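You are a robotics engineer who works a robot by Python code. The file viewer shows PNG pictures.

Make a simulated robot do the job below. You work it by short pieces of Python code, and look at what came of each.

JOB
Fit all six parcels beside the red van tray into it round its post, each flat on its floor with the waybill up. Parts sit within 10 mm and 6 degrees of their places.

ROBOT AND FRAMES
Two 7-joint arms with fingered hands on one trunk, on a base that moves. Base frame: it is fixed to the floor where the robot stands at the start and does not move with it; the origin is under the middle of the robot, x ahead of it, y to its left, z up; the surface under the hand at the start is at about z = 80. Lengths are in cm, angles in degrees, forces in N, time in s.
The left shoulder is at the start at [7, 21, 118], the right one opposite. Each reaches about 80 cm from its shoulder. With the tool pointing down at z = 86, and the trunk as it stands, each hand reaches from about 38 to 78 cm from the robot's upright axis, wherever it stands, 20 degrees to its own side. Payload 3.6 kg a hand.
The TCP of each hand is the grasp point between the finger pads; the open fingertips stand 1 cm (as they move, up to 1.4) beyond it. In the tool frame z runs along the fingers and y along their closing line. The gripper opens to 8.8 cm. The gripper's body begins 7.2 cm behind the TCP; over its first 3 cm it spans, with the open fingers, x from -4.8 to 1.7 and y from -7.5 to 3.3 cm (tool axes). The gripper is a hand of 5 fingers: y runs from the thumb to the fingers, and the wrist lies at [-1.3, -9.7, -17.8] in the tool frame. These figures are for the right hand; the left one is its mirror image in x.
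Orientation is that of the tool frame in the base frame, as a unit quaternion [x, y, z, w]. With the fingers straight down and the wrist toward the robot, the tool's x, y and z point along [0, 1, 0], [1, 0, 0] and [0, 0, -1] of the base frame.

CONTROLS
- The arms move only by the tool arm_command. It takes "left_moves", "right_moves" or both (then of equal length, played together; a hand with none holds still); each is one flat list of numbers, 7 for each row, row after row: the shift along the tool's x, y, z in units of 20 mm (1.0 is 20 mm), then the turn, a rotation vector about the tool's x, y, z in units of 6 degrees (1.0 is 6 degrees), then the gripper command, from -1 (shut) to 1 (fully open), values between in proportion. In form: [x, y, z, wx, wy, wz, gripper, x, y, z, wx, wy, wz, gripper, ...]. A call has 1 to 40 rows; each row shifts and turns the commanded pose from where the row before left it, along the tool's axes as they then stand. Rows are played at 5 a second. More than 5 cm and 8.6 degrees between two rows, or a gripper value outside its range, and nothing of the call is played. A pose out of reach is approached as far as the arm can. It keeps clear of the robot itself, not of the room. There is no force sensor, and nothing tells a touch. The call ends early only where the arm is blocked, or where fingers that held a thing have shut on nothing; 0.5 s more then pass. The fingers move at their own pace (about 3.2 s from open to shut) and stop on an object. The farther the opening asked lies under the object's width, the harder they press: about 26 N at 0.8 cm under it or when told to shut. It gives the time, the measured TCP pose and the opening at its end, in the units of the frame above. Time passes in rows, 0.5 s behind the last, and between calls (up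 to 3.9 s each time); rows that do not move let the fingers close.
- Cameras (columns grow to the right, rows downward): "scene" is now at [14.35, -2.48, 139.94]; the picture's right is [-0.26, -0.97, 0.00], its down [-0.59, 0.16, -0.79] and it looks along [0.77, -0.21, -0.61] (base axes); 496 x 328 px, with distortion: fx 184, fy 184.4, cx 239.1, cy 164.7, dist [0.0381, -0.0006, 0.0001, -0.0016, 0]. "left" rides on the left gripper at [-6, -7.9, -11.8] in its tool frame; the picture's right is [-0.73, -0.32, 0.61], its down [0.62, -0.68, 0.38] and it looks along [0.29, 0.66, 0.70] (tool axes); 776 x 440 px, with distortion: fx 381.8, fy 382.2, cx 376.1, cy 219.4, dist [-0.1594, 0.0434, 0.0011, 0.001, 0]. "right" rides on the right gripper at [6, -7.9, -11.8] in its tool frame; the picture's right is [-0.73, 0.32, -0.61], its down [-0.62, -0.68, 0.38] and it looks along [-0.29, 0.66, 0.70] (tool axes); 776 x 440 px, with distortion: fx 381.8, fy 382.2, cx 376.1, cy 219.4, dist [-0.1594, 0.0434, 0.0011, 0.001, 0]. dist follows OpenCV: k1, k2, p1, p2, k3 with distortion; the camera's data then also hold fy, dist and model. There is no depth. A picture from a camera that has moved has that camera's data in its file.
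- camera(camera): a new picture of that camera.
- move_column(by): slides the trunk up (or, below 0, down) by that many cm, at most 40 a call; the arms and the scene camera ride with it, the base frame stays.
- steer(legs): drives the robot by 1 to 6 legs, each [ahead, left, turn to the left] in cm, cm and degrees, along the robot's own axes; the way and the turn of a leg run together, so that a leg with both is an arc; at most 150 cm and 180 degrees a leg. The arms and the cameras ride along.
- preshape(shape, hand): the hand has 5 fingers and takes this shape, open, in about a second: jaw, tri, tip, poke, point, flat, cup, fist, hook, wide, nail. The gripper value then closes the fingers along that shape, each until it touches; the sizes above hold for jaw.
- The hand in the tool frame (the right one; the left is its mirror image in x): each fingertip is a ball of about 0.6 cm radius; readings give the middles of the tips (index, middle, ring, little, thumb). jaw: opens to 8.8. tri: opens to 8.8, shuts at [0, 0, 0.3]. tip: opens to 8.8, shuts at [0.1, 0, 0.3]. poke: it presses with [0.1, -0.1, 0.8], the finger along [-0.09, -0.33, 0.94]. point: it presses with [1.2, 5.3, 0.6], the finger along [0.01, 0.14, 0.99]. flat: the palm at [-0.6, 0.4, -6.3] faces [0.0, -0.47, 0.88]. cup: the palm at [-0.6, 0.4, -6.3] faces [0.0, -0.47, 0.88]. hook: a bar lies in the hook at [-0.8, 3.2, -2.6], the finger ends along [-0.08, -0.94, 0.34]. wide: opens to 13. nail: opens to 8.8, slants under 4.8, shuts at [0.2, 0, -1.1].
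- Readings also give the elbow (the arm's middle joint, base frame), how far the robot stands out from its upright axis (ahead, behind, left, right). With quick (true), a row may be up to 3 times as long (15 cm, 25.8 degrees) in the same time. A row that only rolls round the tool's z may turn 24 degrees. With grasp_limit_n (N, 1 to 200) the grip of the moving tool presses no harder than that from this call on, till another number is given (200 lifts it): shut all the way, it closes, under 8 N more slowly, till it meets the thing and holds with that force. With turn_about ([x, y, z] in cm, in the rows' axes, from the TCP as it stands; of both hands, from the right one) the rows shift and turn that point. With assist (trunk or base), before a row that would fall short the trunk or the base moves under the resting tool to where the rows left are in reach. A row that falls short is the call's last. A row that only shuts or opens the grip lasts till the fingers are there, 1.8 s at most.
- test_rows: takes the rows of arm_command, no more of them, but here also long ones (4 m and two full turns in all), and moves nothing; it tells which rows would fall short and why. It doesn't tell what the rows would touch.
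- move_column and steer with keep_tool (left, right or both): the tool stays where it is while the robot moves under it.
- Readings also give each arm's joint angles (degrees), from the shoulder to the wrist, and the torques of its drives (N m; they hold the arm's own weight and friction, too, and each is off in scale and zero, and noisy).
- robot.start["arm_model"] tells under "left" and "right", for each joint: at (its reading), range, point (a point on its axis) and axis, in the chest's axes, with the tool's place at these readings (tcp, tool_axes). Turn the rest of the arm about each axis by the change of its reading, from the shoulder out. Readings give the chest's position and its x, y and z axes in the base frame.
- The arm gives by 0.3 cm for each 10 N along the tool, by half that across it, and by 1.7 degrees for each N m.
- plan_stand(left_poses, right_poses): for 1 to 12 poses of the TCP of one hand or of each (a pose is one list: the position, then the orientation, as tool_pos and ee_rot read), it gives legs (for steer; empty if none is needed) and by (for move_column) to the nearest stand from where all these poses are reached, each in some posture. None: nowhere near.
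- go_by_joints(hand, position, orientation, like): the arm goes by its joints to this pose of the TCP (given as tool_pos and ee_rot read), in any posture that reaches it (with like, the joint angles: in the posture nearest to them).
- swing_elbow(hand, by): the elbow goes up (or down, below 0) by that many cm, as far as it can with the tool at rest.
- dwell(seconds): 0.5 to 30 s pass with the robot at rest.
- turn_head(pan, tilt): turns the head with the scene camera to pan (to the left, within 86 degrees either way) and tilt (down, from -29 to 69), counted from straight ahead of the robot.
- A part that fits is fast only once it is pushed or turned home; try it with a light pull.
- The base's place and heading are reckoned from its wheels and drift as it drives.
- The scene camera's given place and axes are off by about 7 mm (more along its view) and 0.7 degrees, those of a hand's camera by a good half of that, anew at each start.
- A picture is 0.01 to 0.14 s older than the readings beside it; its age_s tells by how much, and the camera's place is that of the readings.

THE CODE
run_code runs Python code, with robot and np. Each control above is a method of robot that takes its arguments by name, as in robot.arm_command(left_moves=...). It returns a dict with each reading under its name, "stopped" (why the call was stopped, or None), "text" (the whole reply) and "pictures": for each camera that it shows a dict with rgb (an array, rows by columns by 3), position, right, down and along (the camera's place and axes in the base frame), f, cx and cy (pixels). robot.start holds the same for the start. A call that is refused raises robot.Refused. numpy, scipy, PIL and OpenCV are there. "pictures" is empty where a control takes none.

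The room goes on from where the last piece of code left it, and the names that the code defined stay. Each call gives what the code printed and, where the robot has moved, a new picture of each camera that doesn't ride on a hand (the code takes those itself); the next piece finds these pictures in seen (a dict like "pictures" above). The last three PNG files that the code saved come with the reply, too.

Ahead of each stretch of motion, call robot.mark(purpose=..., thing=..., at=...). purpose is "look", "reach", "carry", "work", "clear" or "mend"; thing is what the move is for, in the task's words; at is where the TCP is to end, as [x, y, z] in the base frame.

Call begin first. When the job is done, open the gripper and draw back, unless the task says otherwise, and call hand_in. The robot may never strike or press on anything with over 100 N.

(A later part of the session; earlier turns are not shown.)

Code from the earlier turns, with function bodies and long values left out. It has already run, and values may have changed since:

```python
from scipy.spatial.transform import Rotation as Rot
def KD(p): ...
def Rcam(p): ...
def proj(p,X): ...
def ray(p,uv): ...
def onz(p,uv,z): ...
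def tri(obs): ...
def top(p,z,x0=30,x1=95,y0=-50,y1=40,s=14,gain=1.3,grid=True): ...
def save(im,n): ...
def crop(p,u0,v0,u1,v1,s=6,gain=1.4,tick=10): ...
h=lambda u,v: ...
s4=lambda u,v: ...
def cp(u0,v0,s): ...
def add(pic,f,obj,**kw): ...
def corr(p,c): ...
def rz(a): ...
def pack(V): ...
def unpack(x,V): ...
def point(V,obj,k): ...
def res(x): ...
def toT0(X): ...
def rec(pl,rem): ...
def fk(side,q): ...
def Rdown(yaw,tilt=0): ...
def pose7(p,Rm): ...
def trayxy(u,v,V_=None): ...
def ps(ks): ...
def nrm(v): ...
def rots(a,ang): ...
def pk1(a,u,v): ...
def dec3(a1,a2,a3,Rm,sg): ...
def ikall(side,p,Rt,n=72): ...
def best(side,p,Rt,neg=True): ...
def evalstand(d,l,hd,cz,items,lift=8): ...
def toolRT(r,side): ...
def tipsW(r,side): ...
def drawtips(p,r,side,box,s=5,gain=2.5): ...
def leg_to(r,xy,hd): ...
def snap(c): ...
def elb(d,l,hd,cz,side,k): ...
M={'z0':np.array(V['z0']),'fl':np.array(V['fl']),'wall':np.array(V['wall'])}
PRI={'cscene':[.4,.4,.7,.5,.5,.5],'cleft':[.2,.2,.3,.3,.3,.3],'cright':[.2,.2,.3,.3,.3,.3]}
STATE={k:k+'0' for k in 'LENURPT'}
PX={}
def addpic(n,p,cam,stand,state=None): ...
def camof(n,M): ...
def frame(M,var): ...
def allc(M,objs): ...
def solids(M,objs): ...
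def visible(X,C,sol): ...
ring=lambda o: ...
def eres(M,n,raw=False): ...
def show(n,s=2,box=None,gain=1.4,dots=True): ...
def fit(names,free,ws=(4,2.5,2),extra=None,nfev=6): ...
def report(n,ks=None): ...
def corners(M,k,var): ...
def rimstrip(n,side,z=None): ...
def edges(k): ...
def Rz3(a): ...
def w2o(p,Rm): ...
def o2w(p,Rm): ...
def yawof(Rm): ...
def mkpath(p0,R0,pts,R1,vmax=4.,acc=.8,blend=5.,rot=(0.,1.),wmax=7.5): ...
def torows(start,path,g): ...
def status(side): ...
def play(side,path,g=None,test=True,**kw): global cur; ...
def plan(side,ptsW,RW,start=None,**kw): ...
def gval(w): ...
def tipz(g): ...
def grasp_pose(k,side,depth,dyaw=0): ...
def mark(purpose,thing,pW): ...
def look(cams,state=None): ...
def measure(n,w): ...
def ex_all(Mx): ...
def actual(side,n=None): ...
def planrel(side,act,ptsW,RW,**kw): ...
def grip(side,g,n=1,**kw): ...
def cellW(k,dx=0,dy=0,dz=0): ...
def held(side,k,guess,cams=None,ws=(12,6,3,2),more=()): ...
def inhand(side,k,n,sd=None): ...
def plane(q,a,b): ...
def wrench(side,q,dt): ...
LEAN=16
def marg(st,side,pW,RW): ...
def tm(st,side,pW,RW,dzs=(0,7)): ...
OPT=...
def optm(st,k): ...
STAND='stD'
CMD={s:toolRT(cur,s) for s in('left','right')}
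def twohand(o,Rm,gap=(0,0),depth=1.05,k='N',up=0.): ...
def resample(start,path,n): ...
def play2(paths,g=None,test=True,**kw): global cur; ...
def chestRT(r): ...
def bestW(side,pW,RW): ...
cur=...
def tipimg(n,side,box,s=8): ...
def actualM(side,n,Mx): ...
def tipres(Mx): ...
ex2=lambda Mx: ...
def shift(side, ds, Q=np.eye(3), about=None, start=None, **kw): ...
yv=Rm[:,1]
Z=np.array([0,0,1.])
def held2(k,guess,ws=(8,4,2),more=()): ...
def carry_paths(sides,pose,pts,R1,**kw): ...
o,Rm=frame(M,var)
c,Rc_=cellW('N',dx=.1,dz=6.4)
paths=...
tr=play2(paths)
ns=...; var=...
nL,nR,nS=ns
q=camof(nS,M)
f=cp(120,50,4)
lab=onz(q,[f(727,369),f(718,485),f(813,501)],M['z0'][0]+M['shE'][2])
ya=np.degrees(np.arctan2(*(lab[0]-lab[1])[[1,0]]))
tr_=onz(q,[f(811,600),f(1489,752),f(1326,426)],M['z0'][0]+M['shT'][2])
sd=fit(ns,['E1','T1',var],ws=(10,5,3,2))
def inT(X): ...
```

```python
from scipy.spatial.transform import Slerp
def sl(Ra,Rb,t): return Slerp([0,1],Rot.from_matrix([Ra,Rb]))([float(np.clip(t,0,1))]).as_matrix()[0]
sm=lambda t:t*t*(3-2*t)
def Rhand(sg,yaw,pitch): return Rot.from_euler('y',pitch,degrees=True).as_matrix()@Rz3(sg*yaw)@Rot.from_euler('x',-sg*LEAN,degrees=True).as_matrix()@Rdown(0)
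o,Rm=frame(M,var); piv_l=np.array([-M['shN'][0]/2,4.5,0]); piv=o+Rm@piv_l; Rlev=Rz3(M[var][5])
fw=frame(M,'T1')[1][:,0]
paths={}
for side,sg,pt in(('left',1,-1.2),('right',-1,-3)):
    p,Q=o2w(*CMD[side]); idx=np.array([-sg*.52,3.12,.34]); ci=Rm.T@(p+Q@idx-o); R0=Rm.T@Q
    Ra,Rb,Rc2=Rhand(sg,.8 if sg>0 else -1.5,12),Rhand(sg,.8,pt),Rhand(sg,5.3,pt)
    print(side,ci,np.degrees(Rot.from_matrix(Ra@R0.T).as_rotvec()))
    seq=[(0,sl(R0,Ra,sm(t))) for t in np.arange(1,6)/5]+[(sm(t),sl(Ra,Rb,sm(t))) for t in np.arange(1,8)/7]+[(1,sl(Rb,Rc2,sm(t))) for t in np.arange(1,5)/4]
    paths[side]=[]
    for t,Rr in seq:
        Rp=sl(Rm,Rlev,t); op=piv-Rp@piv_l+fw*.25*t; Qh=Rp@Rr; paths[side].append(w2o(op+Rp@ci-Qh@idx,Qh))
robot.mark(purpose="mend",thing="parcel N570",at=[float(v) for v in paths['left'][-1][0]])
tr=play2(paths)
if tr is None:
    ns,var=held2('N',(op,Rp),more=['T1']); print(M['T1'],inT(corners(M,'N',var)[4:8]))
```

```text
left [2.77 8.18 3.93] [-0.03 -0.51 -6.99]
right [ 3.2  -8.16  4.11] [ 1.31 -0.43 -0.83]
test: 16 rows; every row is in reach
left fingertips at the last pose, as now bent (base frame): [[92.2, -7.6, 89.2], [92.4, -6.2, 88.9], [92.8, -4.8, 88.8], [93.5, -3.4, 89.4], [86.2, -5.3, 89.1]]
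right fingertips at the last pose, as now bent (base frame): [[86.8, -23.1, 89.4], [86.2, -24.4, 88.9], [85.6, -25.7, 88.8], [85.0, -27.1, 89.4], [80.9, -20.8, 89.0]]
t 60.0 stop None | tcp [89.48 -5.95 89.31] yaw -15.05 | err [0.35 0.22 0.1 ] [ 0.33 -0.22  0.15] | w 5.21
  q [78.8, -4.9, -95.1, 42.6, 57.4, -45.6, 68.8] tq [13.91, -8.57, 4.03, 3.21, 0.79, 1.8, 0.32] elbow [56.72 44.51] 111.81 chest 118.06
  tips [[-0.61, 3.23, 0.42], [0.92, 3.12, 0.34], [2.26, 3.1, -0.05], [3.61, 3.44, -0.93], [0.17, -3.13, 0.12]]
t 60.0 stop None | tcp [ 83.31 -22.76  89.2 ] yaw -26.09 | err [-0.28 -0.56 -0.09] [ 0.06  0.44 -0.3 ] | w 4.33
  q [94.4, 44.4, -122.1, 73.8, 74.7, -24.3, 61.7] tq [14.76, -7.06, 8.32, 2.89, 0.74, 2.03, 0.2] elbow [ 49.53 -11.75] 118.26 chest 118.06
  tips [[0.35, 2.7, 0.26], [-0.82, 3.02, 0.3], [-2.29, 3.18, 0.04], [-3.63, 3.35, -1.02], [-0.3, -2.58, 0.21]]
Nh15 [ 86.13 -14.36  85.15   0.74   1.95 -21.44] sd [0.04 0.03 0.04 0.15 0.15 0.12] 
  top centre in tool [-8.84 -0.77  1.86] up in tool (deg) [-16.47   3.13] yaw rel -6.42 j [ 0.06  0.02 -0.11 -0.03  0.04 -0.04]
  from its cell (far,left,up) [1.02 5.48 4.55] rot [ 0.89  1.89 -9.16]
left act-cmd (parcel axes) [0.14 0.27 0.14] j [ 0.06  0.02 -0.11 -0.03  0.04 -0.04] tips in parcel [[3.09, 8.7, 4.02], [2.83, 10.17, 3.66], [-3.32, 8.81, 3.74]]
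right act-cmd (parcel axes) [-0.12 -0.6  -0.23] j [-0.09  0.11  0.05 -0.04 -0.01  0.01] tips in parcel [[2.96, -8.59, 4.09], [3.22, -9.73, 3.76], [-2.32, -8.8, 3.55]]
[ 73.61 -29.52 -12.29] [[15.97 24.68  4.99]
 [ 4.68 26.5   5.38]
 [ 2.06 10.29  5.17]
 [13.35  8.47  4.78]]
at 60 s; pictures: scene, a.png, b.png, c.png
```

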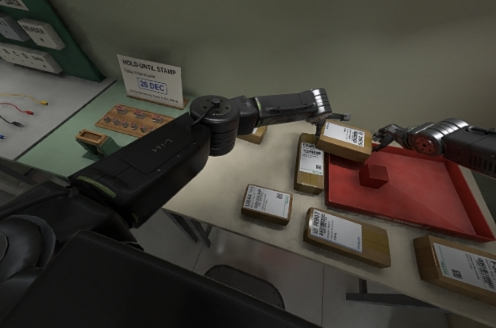

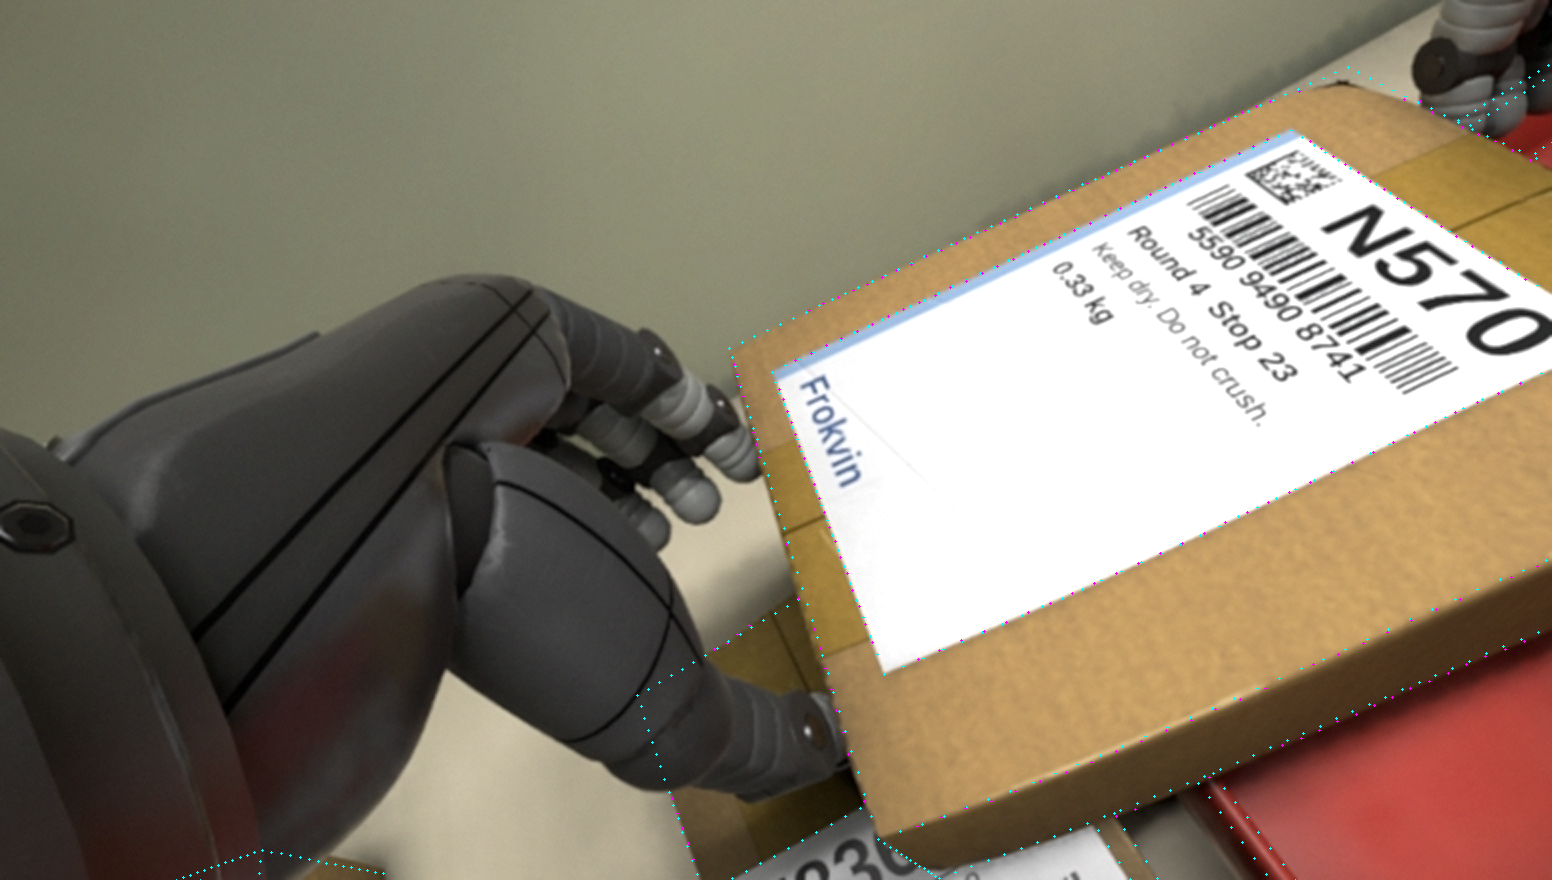

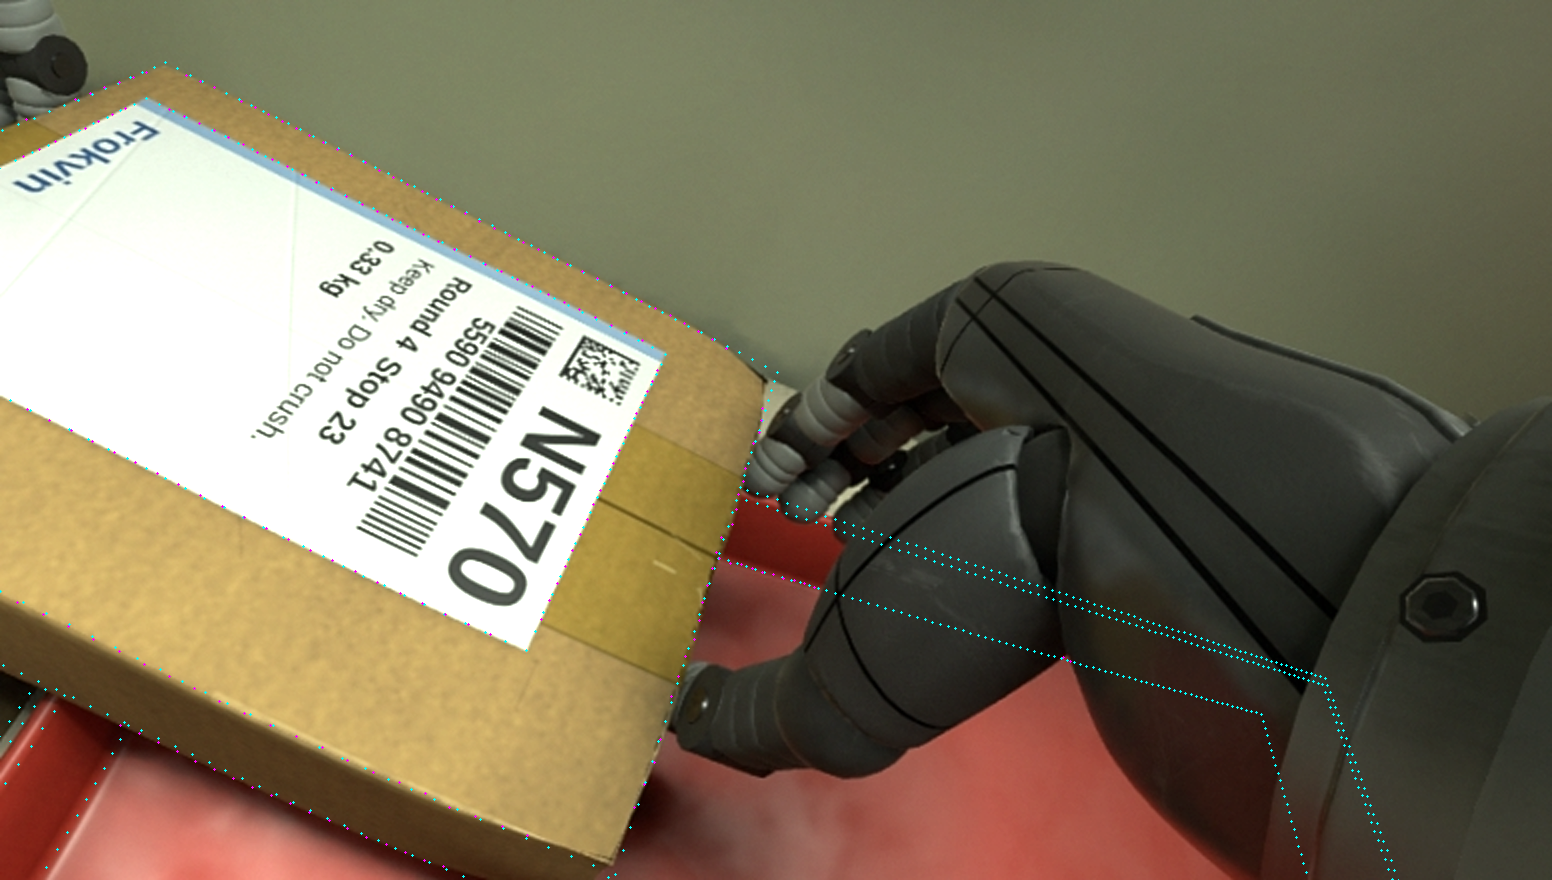

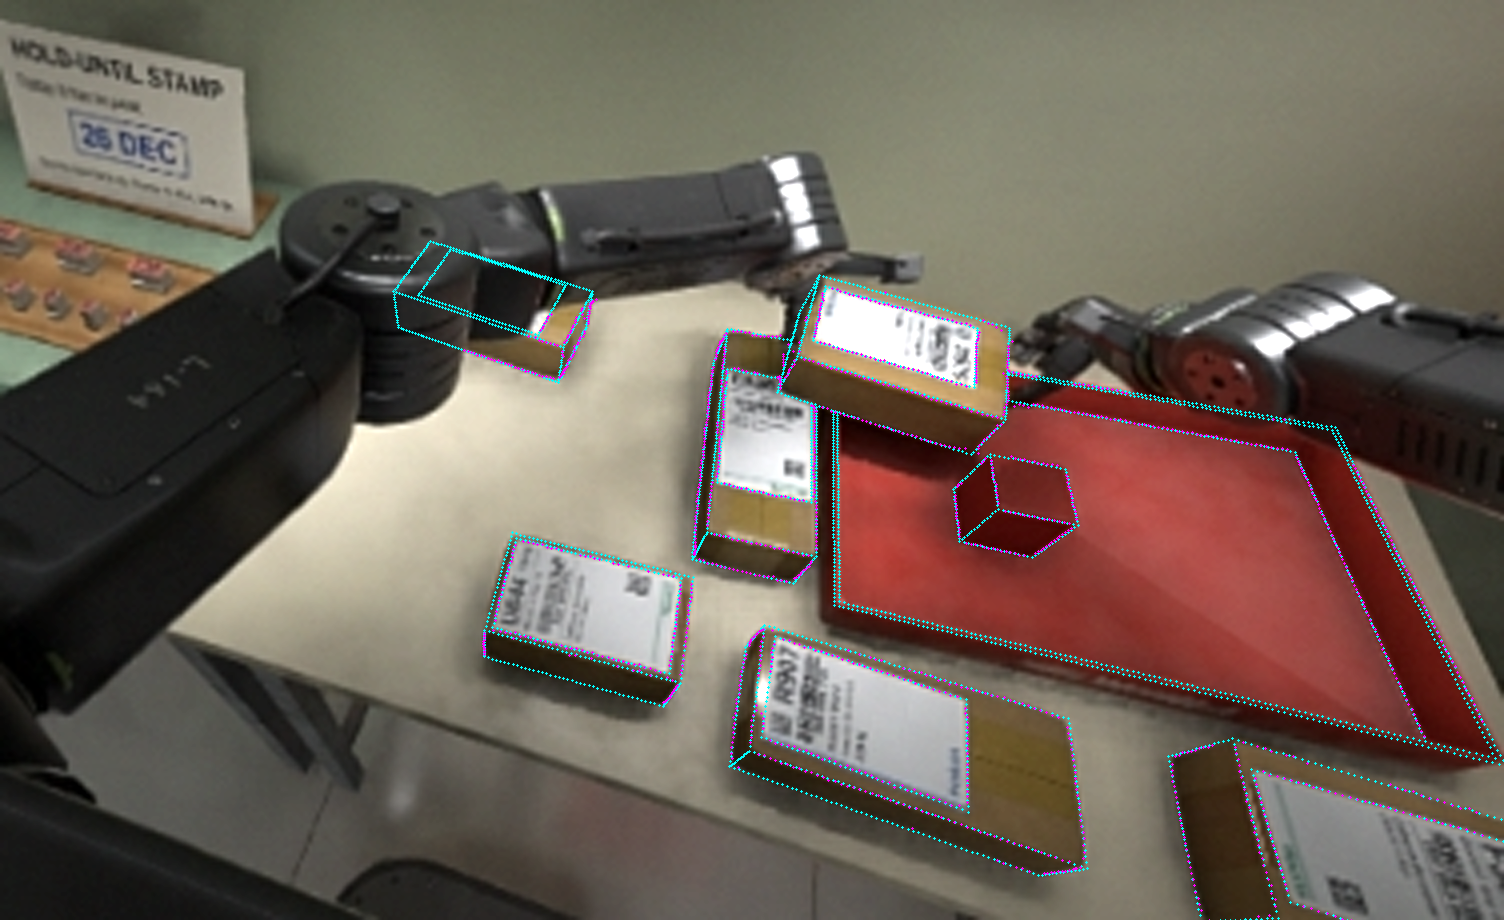

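```python
o,Rm=frame(M,var); c,Rc_=cellW('N',dx=.35,dz=4.3); c0,_=cellW('N',dx=.05,dz=.1); RT=frame(M,'T1')[1]
paths=carry_paths(['left','right'],(o,Rm),[o+Z*1.0+RT[:,0]*.2,cellW('N',dx=.6,dz=5.4)[0],c,c0],Rc_,vmax=1.,acc=.3,blend=[(.8,1.5),(1.5,.8),(.3,.3)],rot=(.05,.5))
tr=play2(paths,test='only')
cc,Rcc=chestRT(cur)
for p,Q in [CMD['left']]+paths['left'][::3]+[paths['left'][-1]]:
    w=Rcc.T@(p+Q@[1.3,-9.7,-17.8]-cc); m,q_,_=best('left',Rcc.T@(p-cc),Rcc.T@Q); print(np.linalg.norm(w-[6.69,21.07,0]).round(2),round(m),q_)
```

```text
test: 15 rows; every row is in reach
left fingertips at the last pose, as now bent (base frame): [[88.8, -11.8, 84.7], [88.8, -10.4, 84.4], [89.0, -9.0, 84.3], [89.4, -7.5, 84.9], [82.6, -10.3, 84.4]]
right fingertips at the last pose, as now bent (base frame): [[85.5, -28.1, 85.0], [85.4, -29.3, 84.7], [85.1, -30.7, 84.7], [84.7, -32.2, 85.3], [80.2, -27.1, 84.5]]
58.08 17 [ 77.23  -6.11 -92.18  40.56  55.89 -45.69  66.79]
58.07 17 [ 77.41  -6.09 -92.18  40.61  56.07 -45.8   66.72]
58.17 14 [ 77.99  -8.64 -92.41  39.85  53.27 -47.87  72.06]
58.47 9 [ 77.05 -14.07 -92.79  37.38  46.05 -51.66  83.33]
59.19 5 [ 74.21 -18.29 -92.31  30.45  44.09 -48.97  82.58]
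59.72 1 [ 70.9  -21.64 -91.35  22.9   42.31 -44.79  80.47]
59.86 0 [ 70.12 -22.99 -90.91  19.96  42.18 -43.36  79.35]
at 60 s; pictures: scene
```

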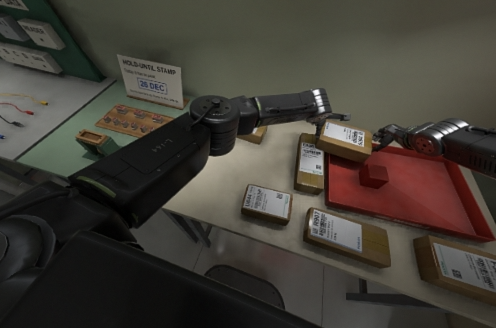

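```python
def optm(st,k):
    return [(round(tm(st,s_,*grasp_pose(k,s_,1,a))),round(tm(st,s_,cellW(k,dz=4)[0],Rdown(M[STATE['T']][2]+b)))) for s_,a,b in OPT[k]]
pl=twohand(*cellW('N',dy=-4.5))
for st in [(22,19,-1,118),(20,19,-1,118),(22,17,-1,118),(20,15,-1,118),(22,15,-5,118),(20,12,-5,118)]:
    print(st,[round(tm(st,s_,*pl[s_])) for s_ in pl],{k:optm(st,k) for k in 'ELPRU'})
STATE['T']='T0'
RES=[]
for d in range(8,26,2):
  for l in range(-6,28,3):
    for hd in (-24,-18,-12,-6,0,6,12):
      st=(d,l,hd,118); RES.append((st,{k:optm(st,k) for k in 'LPRU'}))
STATE['T']='T1'
sc=lambda r,k:max(min(o) for o in r[1][k])
for nm,fn in [('LP',lambda r:min(sc(r,k) for k in 'LP')),('LPR',lambda r:min(sc(r,k) for k in 'LPR')),('PRU',lambda r:min(sc(r,k) for k in 'PRU')),('RU',lambda r:min(sc(r,k) for k in 'RU')),('lRU',lambda r:min([sc(r,k) for k in 'RU']+[r[1]['L'][0][1]])),('lPR',lambda r:min([sc(r,k) for k in 'PR']+[r[1]['L'][0][1]]))]:
    for r_ in sorted(RES,key=lambda r:-fn(r))[:3]: print(nm,r_)
```

```text
(22, 19, -1, 118) [21, 44] {'E': [(37, -99), (29, 35)], 'L': [(37, -99), (-99, -99)], 'P': [(8, 30)], 'R': [(-99, 23), (3, -99)], 'U': [(-99, -99), (6, 36)]}
(20, 19, -1, 118) [17, 40] {'E': [(34, -99), (26, 25)], 'L': [(38, -99), (-99, -99)], 'P': [(11, 30)], 'R': [(-99, 28), (5, -99)], 'U': [(-99, -99), (8, 37)]}
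(22, 17, -1, 118) [25, 45] {'E': [(36, -99), (30, 38)], 'L': [(38, -99), (-99, -3)], 'P': [(5, 30)], 'R': [(-99, 22), (2, -14)], 'U': [(-99, -99), (4, 35)]}
(20, 15, -1, 118) [26, 44] {'E': [(33, -99), (27, 31)], 'L': [(39, -99), (-99, -99)], 'P': [(5, 30)], 'R': [(-99, 25), (7, -9)], 'U': [(-99, -99), (5, 35)]}
(22, 15, -5, 118) [31, 45] {'E': [(36, -99), (26, 34)], 'L': [(39, -99), (-99, -2)], 'P': [(4, 31)], 'R': [(-99, 24), (6, 0)], 'U': [(-99, -99), (0, 35)]}
(20, 12, -5, 118) [33, 40] {'E': [(34, -99), (7, 26)], 'L': [(40, -99), (-99, -5)], 'P': [(4, 30)], 'R': [(5, 27), (8, 4)], 'U': [(-99, -99), (0, 34)]}
LP ((24, 18, -24, 118), {'L': [(41, 15), (-99, -99)], 'P': [(16, 23)], 'R': [(6, 28), (2, 13)], 'U': [(-99, 16), (-5, 35)]})
LP ((22, 15, -24, 118), {'L': [(47, 21), (-99, -99)], 'P': [(16, 14)], 'R': [(12, 29), (2, 12)], 'U': [(-99, 18), (-7, 34)]})
LP ((24, 15, -24, 118), {'L': [(43, 24), (-99, 2)], 'P': [(12, 19)], 'R': [(8, 28), (0, 11)], 'U': [(-99, 17), (-8, 33)]})
LPR ((22, 15, -24, 118), {'L': [(47, 21), (-99, -99)], 'P': [(16, 14)], 'R': [(12, 29), (2, 12)], 'U': [(-99, 18), (-7, 34)]})
LPR ((20, 9, -18, 118), {'L': [(42, 23), (-99, 8)], 'P': [(10, 11)], 'R': [(12, 26), (1, 15)], 'U': [(-99, 18), (-12, 31)]})
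LPR ((22, 12, -24, 118), {'L': [(48, 30), (-99, -99)], 'P': [(13, 10)], 'R': [(12, 28), (1, 12)], 'U': [(-99, 17), (-11, 32)]})
PRU ((10, 21, 0, 118), {'L': [(-99, -99), (-99, -99)], 'P': [(30, 14)], 'R': [(13, 31), (10, -99)], 'U': [(14, -99), (18, 38)]})
PRU ((8, 18, 6, 118), {'L': [(-99, -99), (-99, -99)], 'P': [(27, 14)], 'R': [(12, 29), (10, -99)], 'U': [(19, -99), (19, 38)]})
PRU ((8, 21, 6, 118), {'L': [(-99, -99), (-99, -99)], 'P': [(31, 16)], 'R': [(12, 31), (7, -99)], 'U': [(18, -99), (18, 38)]})
RU ((8, 21, 0, 118), {'L': [(-99, -99), (-99, -99)], 'P': [(34, -99)], 'R': [(17, 31), (10, -99)], 'U': [(16, -99), (18, 28)]})
RU ((10, 24, -6, 118), {'L': [(-99, -99), (-99, -99)], 'P': [(38, -99)], 'R': [(17, 34), (9, -99)], 'U': [(12, -99), (17, 24)]})
RU ((10, 27, -6, 118), {'L': [(-99, -99), (-99, -99)], 'P': [(42, -99)], 'R': [(17, 35), (6, -99)], 'U': [(13, -99), (18, 19)]})
lRU ((14, -3, -12, 118), {'L': [(-99, 20), (-99, -99)], 'P': [(15, -99)], 'R': [(7, 22), (-99, 17)], 'U': [(6, 23), (-99, 16)]})
lRU ((10, 0, -24, 118), {'L': [(-99, 17), (-99, -99)], 'P': [(28, -99)], 'R': [(5, 7), (-99, 16)], 'U': [(6, 24), (-99, -99)]})
lRU ((12, -3, -18, 118), {'L': [(-99, 24), (-99, -99)], 'P': [(23, -99)], 'R': [(5, 15), (-99, 16)], 'U': [(8, 24), (-99, -99)]})
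lPR ((22, 15, -24, 118), {'L': [(47, 21), (-99, -99)], 'P': [(16, 14)], 'R': [(12, 29), (2, 12)], 'U': [(-99, 18), (-7, 34)]})
lPR ((20, 9, -18, 118), {'L': [(42, 23), (-99, 8)], 'P': [(10, 11)], 'R': [(12, 26), (1, 15)], 'U': [(-99, 18), (-12, 31)]})
lPR ((22, 12, -24, 118), {'L': [(48, 30), (-99, -99)], 'P': [(13, 10)], 'R': [(12, 28), (1, 12)], 'U': [(-99, 17), (-11, 32)]})
at 60 s; pictures: none, as the robot has not moved
```

```python
mark('carry','parcel N570',pl['left'][0])
o,Rm=frame(M,var); c,Rc_=cellW('N',dx=-.8,dy=5.5,dz=6.6)
paths=carry_paths(['left','right'],(o,Rm),[np.r_[o[:2],c[2]]+RT[:,0]*.3+RT[:,1]*.3,c],Rc_,vmax=.8,acc=.25,blend=[(.8,.8)],rot=(.08,.9),wmax=2.)
tr=play2(paths)
if tr is None:
    ns,var=held2('N',(c,Rc_),more=['T1']); print(M['T1'],inT(corners(M,'N',var)[4:8]))
```

```text
test: 10 rows; every row is in reach
left fingertips at the last pose, as now bent (base frame): [[89.2, -6.3, 91.3], [89.2, -4.8, 90.9], [89.4, -3.4, 90.8], [89.8, -1.9, 91.4], [83.0, -4.8, 90.9]]
right fingertips at the last pose, as now bent (base frame): [[85.9, -22.5, 91.5], [85.7, -23.7, 91.2], [85.5, -25.1, 91.2], [85.1, -26.6, 91.8], [80.6, -21.6, 91.0]]
t 62.7 stop None | tcp [85.92 -5.01 91.18] yaw -5.98 | err [0.03 0.31 0.04] [ 0.52 -0.14  0.04] | w 5.02
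  q [79.6, 1.1, -94.3, 63.4, 42.6, -59.5, 92.9] tq [15.54, -7.58, 6.24, 2.94, -0.07, 2.02, 0.52] elbow [57.52 47.34] 112.31 chest 118.06
  tips [[-0.54, 3.04, 0.43], [0.92, 3.12, 0.34], [2.26, 3.1, -0.05], [3.61, 3.44, -0.93], [0.11, -3.18, 0.21]]
t 62.7 stop None | tcp [ 82.88 -22.73  91.4 ] yaw -17.09 | err [-0.09 -0.71 -0.06] [-0.2   0.49 -0.53] | w 4.54
  q [95.8, 47.5, -120.1, 75.3, 87.4, -22.7, 40.2] tq [14.87, -5.94, 7.88, 3.9, 1.05, 1.49, 0.29] elbow [ 48.62 -13.05] 118.86 chest 118.06
  tips [[0.38, 2.91, 0.3], [-0.82, 3.02, 0.3], [-2.29, 3.18, 0.04], [-3.63, 3.35, -1.02], [-0.51, -2.69, 0.2]]
Nh16 [ 84.26 -14.06  87.21  -0.32  -0.62 -10.59] sd [0.04 0.02 0.03 0.14 0.15 0.12] 
  top centre in tool [-8.97 -0.58  1.79] up in tool (deg) [-15.9    2.53] yaw rel -4.61 j [ 0.07  0.06 -0.11 -0.02 -0.01  0.02]
  from its cell (far,left,up) [-0.91  5.43  6.6 ] rot [-0.31 -0.62  1.67]
left act-cmd (parcel axes) [-0.17  0.26  0.06] j [ 0.07  0.06 -0.11 -0.02 -0.01  0.02] tips in parcel [[2.97, 8.74, 3.91], [2.95, 10.17, 3.6], [-3.28, 8.93, 3.67]]
right act-cmd (parcel axes) [ 0.01 -0.69 -0.2 ] j [-0.08  0.08  0.06 -0.02 -0.02  0.03] tips in parcel [[3.2, -8.65, 4.02], [3.2, -9.82, 3.71], [-2.44, -8.9, 3.5]]
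[ 73.62 -29.59 -12.26] [[12.57 25.81  7.15]
 [ 1.13 25.47  7.02]
 [ 1.61  9.06  7.12]
 [13.05  9.39  7.24]]
at 63 s; pictures: scene, a.png, b.png, c.png
```

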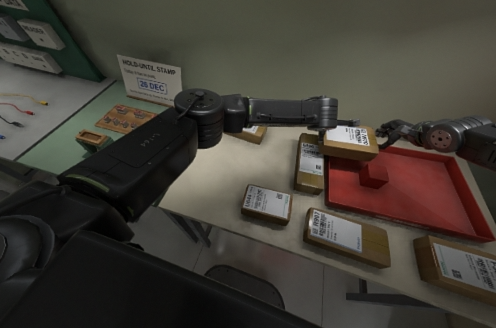

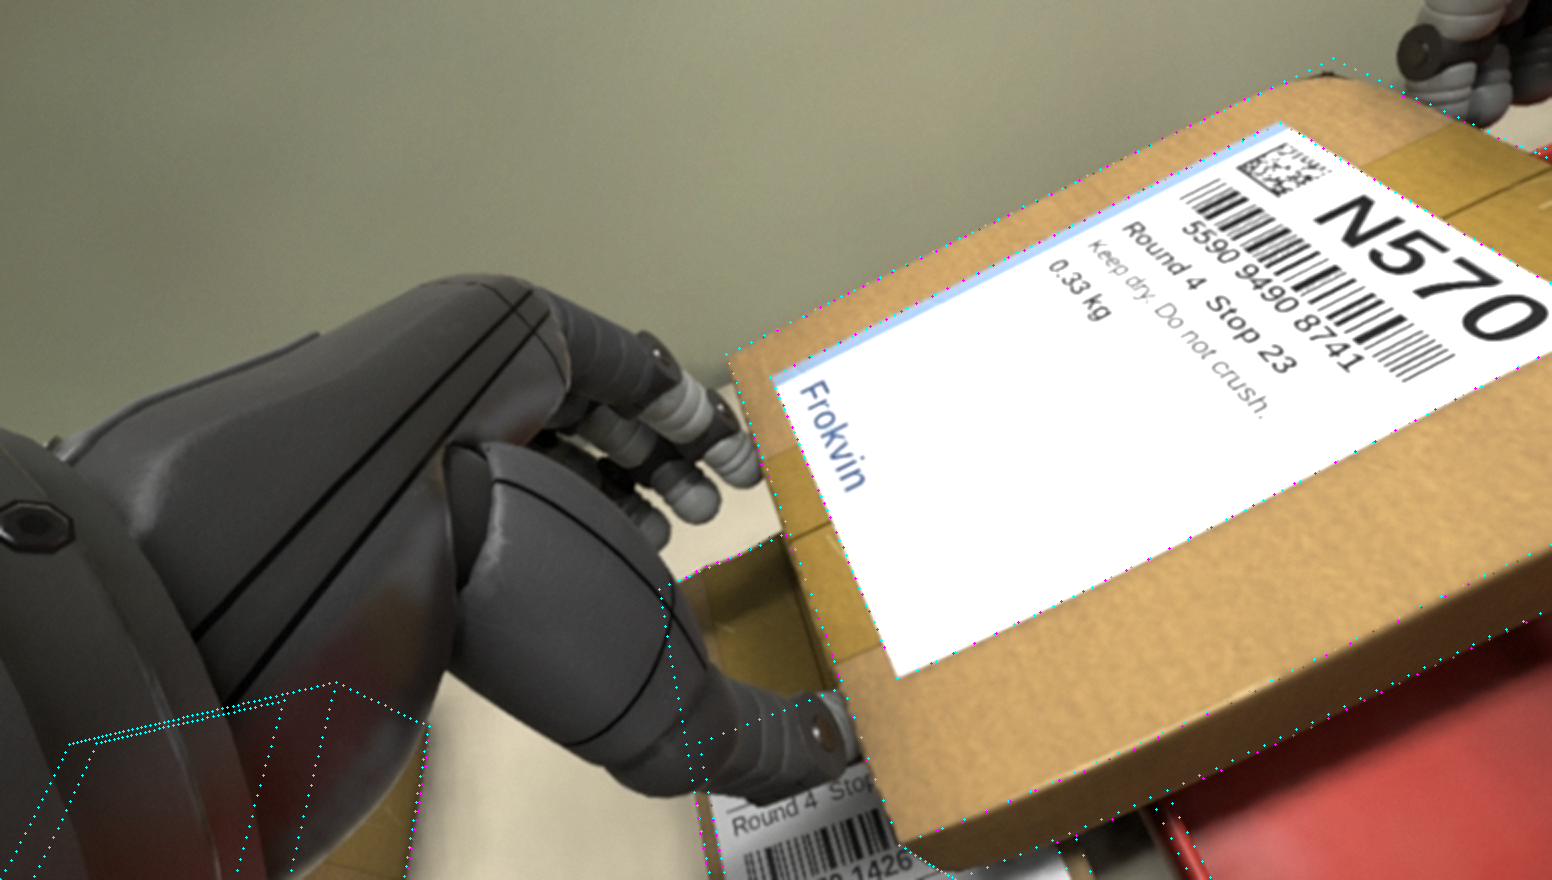

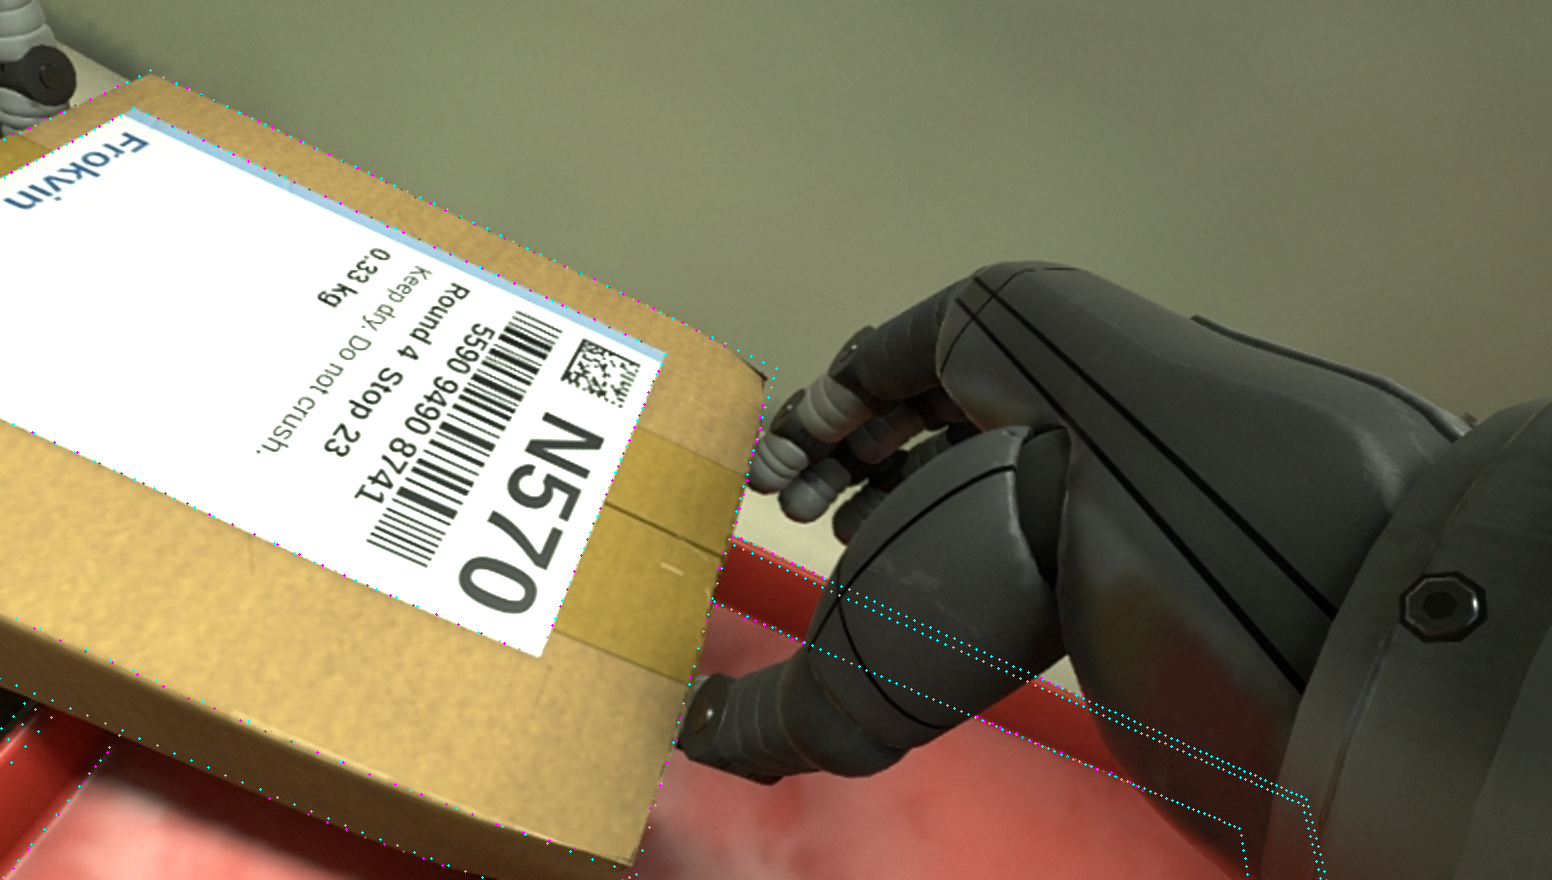

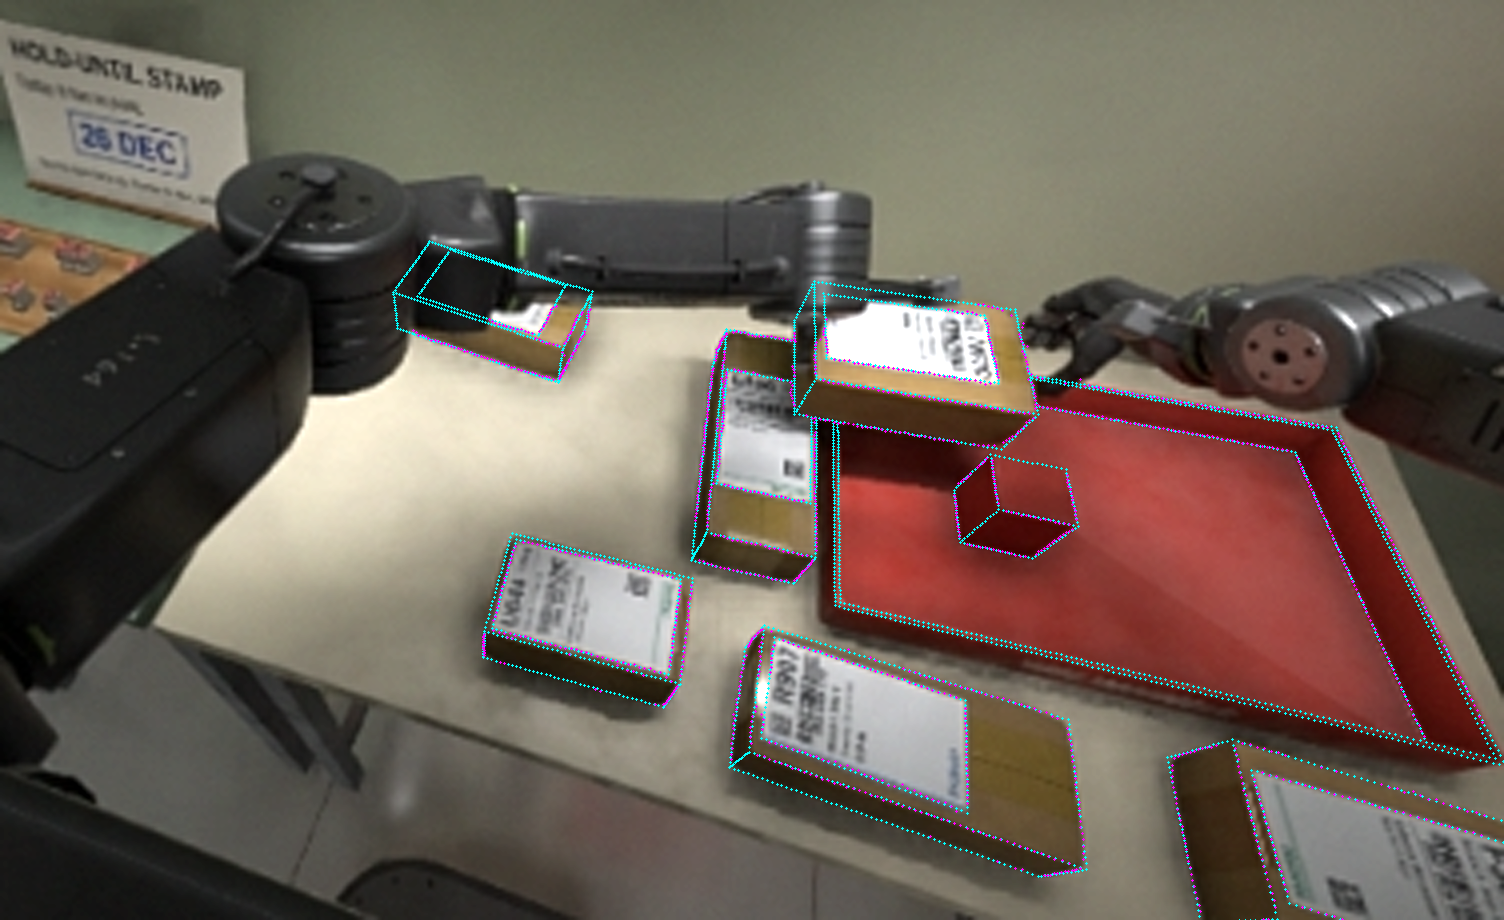

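```python
def drive(xy_odo,hd_odo,newstand,**kw):
    global cur,STAND
    old=cur; cur=robot.steer(legs=[leg_to(cur,xy_odo,hd_odo)],**kw); print(cur['stopped'],cur['robot x, y, heading'],toT0(cur['robot x, y, heading']))
    M[newstand]=M[STAND].copy(); PRI[newstand]=[2,2,2]; STAND=newstand
    for s in CMD:
        p0,R0=toolRT(old,s);p1,R1=toolRT(cur,s);Q=R1@R0.T
        CMD[s]=(p1,R1) if cur['stopped'] else (p1+Q@(CMD[s][0]-p0),Q@CMD[s][1])
    return old
dW=RT@[1.2,-10.1,0]; x,y,h0=cur['robot x, y, heading']
old=drive(np.array([x,y])+(Rz3(-M[STAND][2])@dW)[:2],h0,'stE')
status('left');status('right')
o,Rm=frame(M,var); dd=(np.array(cur['left_tool_pos'])+cur['right_tool_pos']-old['left_tool_pos']-old['right_tool_pos'])/2
ns,var=held2('N',(o+dd,Rz3(cur['robot x, y, heading'][2]-h0)@Rm),more=['stE']); print(M['stE'],inT(corners(M,'N',var)[4:8]))
```

```text
None [25.42, 12.95, -16.8] [21.05 19.26]
t 64.3 stop None | tcp [ 85.02 -15.45  91.06] yaw -5.99 | err [0.03 0.31 0.04] [ 0.52 -0.14  0.04] | w 5.08
  q [79.6, 1.2, -94.3, 63.3, 42.8, -59.4, 92.6] tq [16.23, -6.54, 6.22, 2.64, -0.28, 1.9, 0.62] elbow [59.06 37.15] 112.42 chest 118.11
  tips [[-0.54, 3.04, 0.43], [0.92, 3.12, 0.34], [2.26, 3.1, -0.05], [3.61, 3.44, -0.93], [0.02, -3.16, 0.33]]
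t 64.3 stop None | tcp [ 81.78 -33.16  91.44] yaw -17.12 | err [-0.09 -0.71 -0.06] [-0.2   0.49 -0.53] | w 4.54
  q [95.8, 47.6, -120.1, 75.4, 87.4, -22.7, 40.3] tq [14.76, -7.06, 7.66, 3.95, 0.94, 1.32, 0.31] elbow [ 50.38 -23.25] 118.77 chest 118.11
  tips [[0.38, 2.91, 0.3], [-0.82, 3.02, 0.3], [-2.29, 3.18, 0.04], [-3.63, 3.35, -1.02], [-0.51, -2.69, 0.2]]
Nh17 [ 83.2  -24.49  87.14  -0.51  -0.89 -10.53] sd [0.03 0.03 0.03 0.14 0.15 0.11] 
  top centre in tool [-9.04 -0.61  1.8 ] up in tool (deg) [-15.59   2.24] yaw rel -4.50 j [-0.02 -0.02 -0.1  -0.05 -0.01 -0.04]
  from its cell (far,left,up) [ 0.28 -4.98  6.53] rot [-0.49 -0.9   1.73]
left act-cmd (parcel axes) [-0.09  0.31  0.13] j [-0.02 -0.02 -0.1  -0.05 -0.01 -0.04] tips in parcel [[3.01, 8.82, 3.94], [2.99, 10.25, 3.63], [-3.21, 8.9, 3.64]]
right act-cmd (parcel axes) [ 0.02 -0.7  -0.13] j [-0.04  0.04  0.02 -0.    0.01  0.08] tips in parcel [[2.94, -8.68, 4.18], [2.93, -9.84, 3.86], [-2.7, -8.9, 3.66]]
[-0.42 -0.25  0.27] [[13.75 15.4   7.08]
 [ 2.31 15.05  6.9 ]
 [ 2.81 -1.36  7.05]
 [14.25 -1.02  7.22]]
at 64 s; pictures: scene, a.png, b.png, c.png
```

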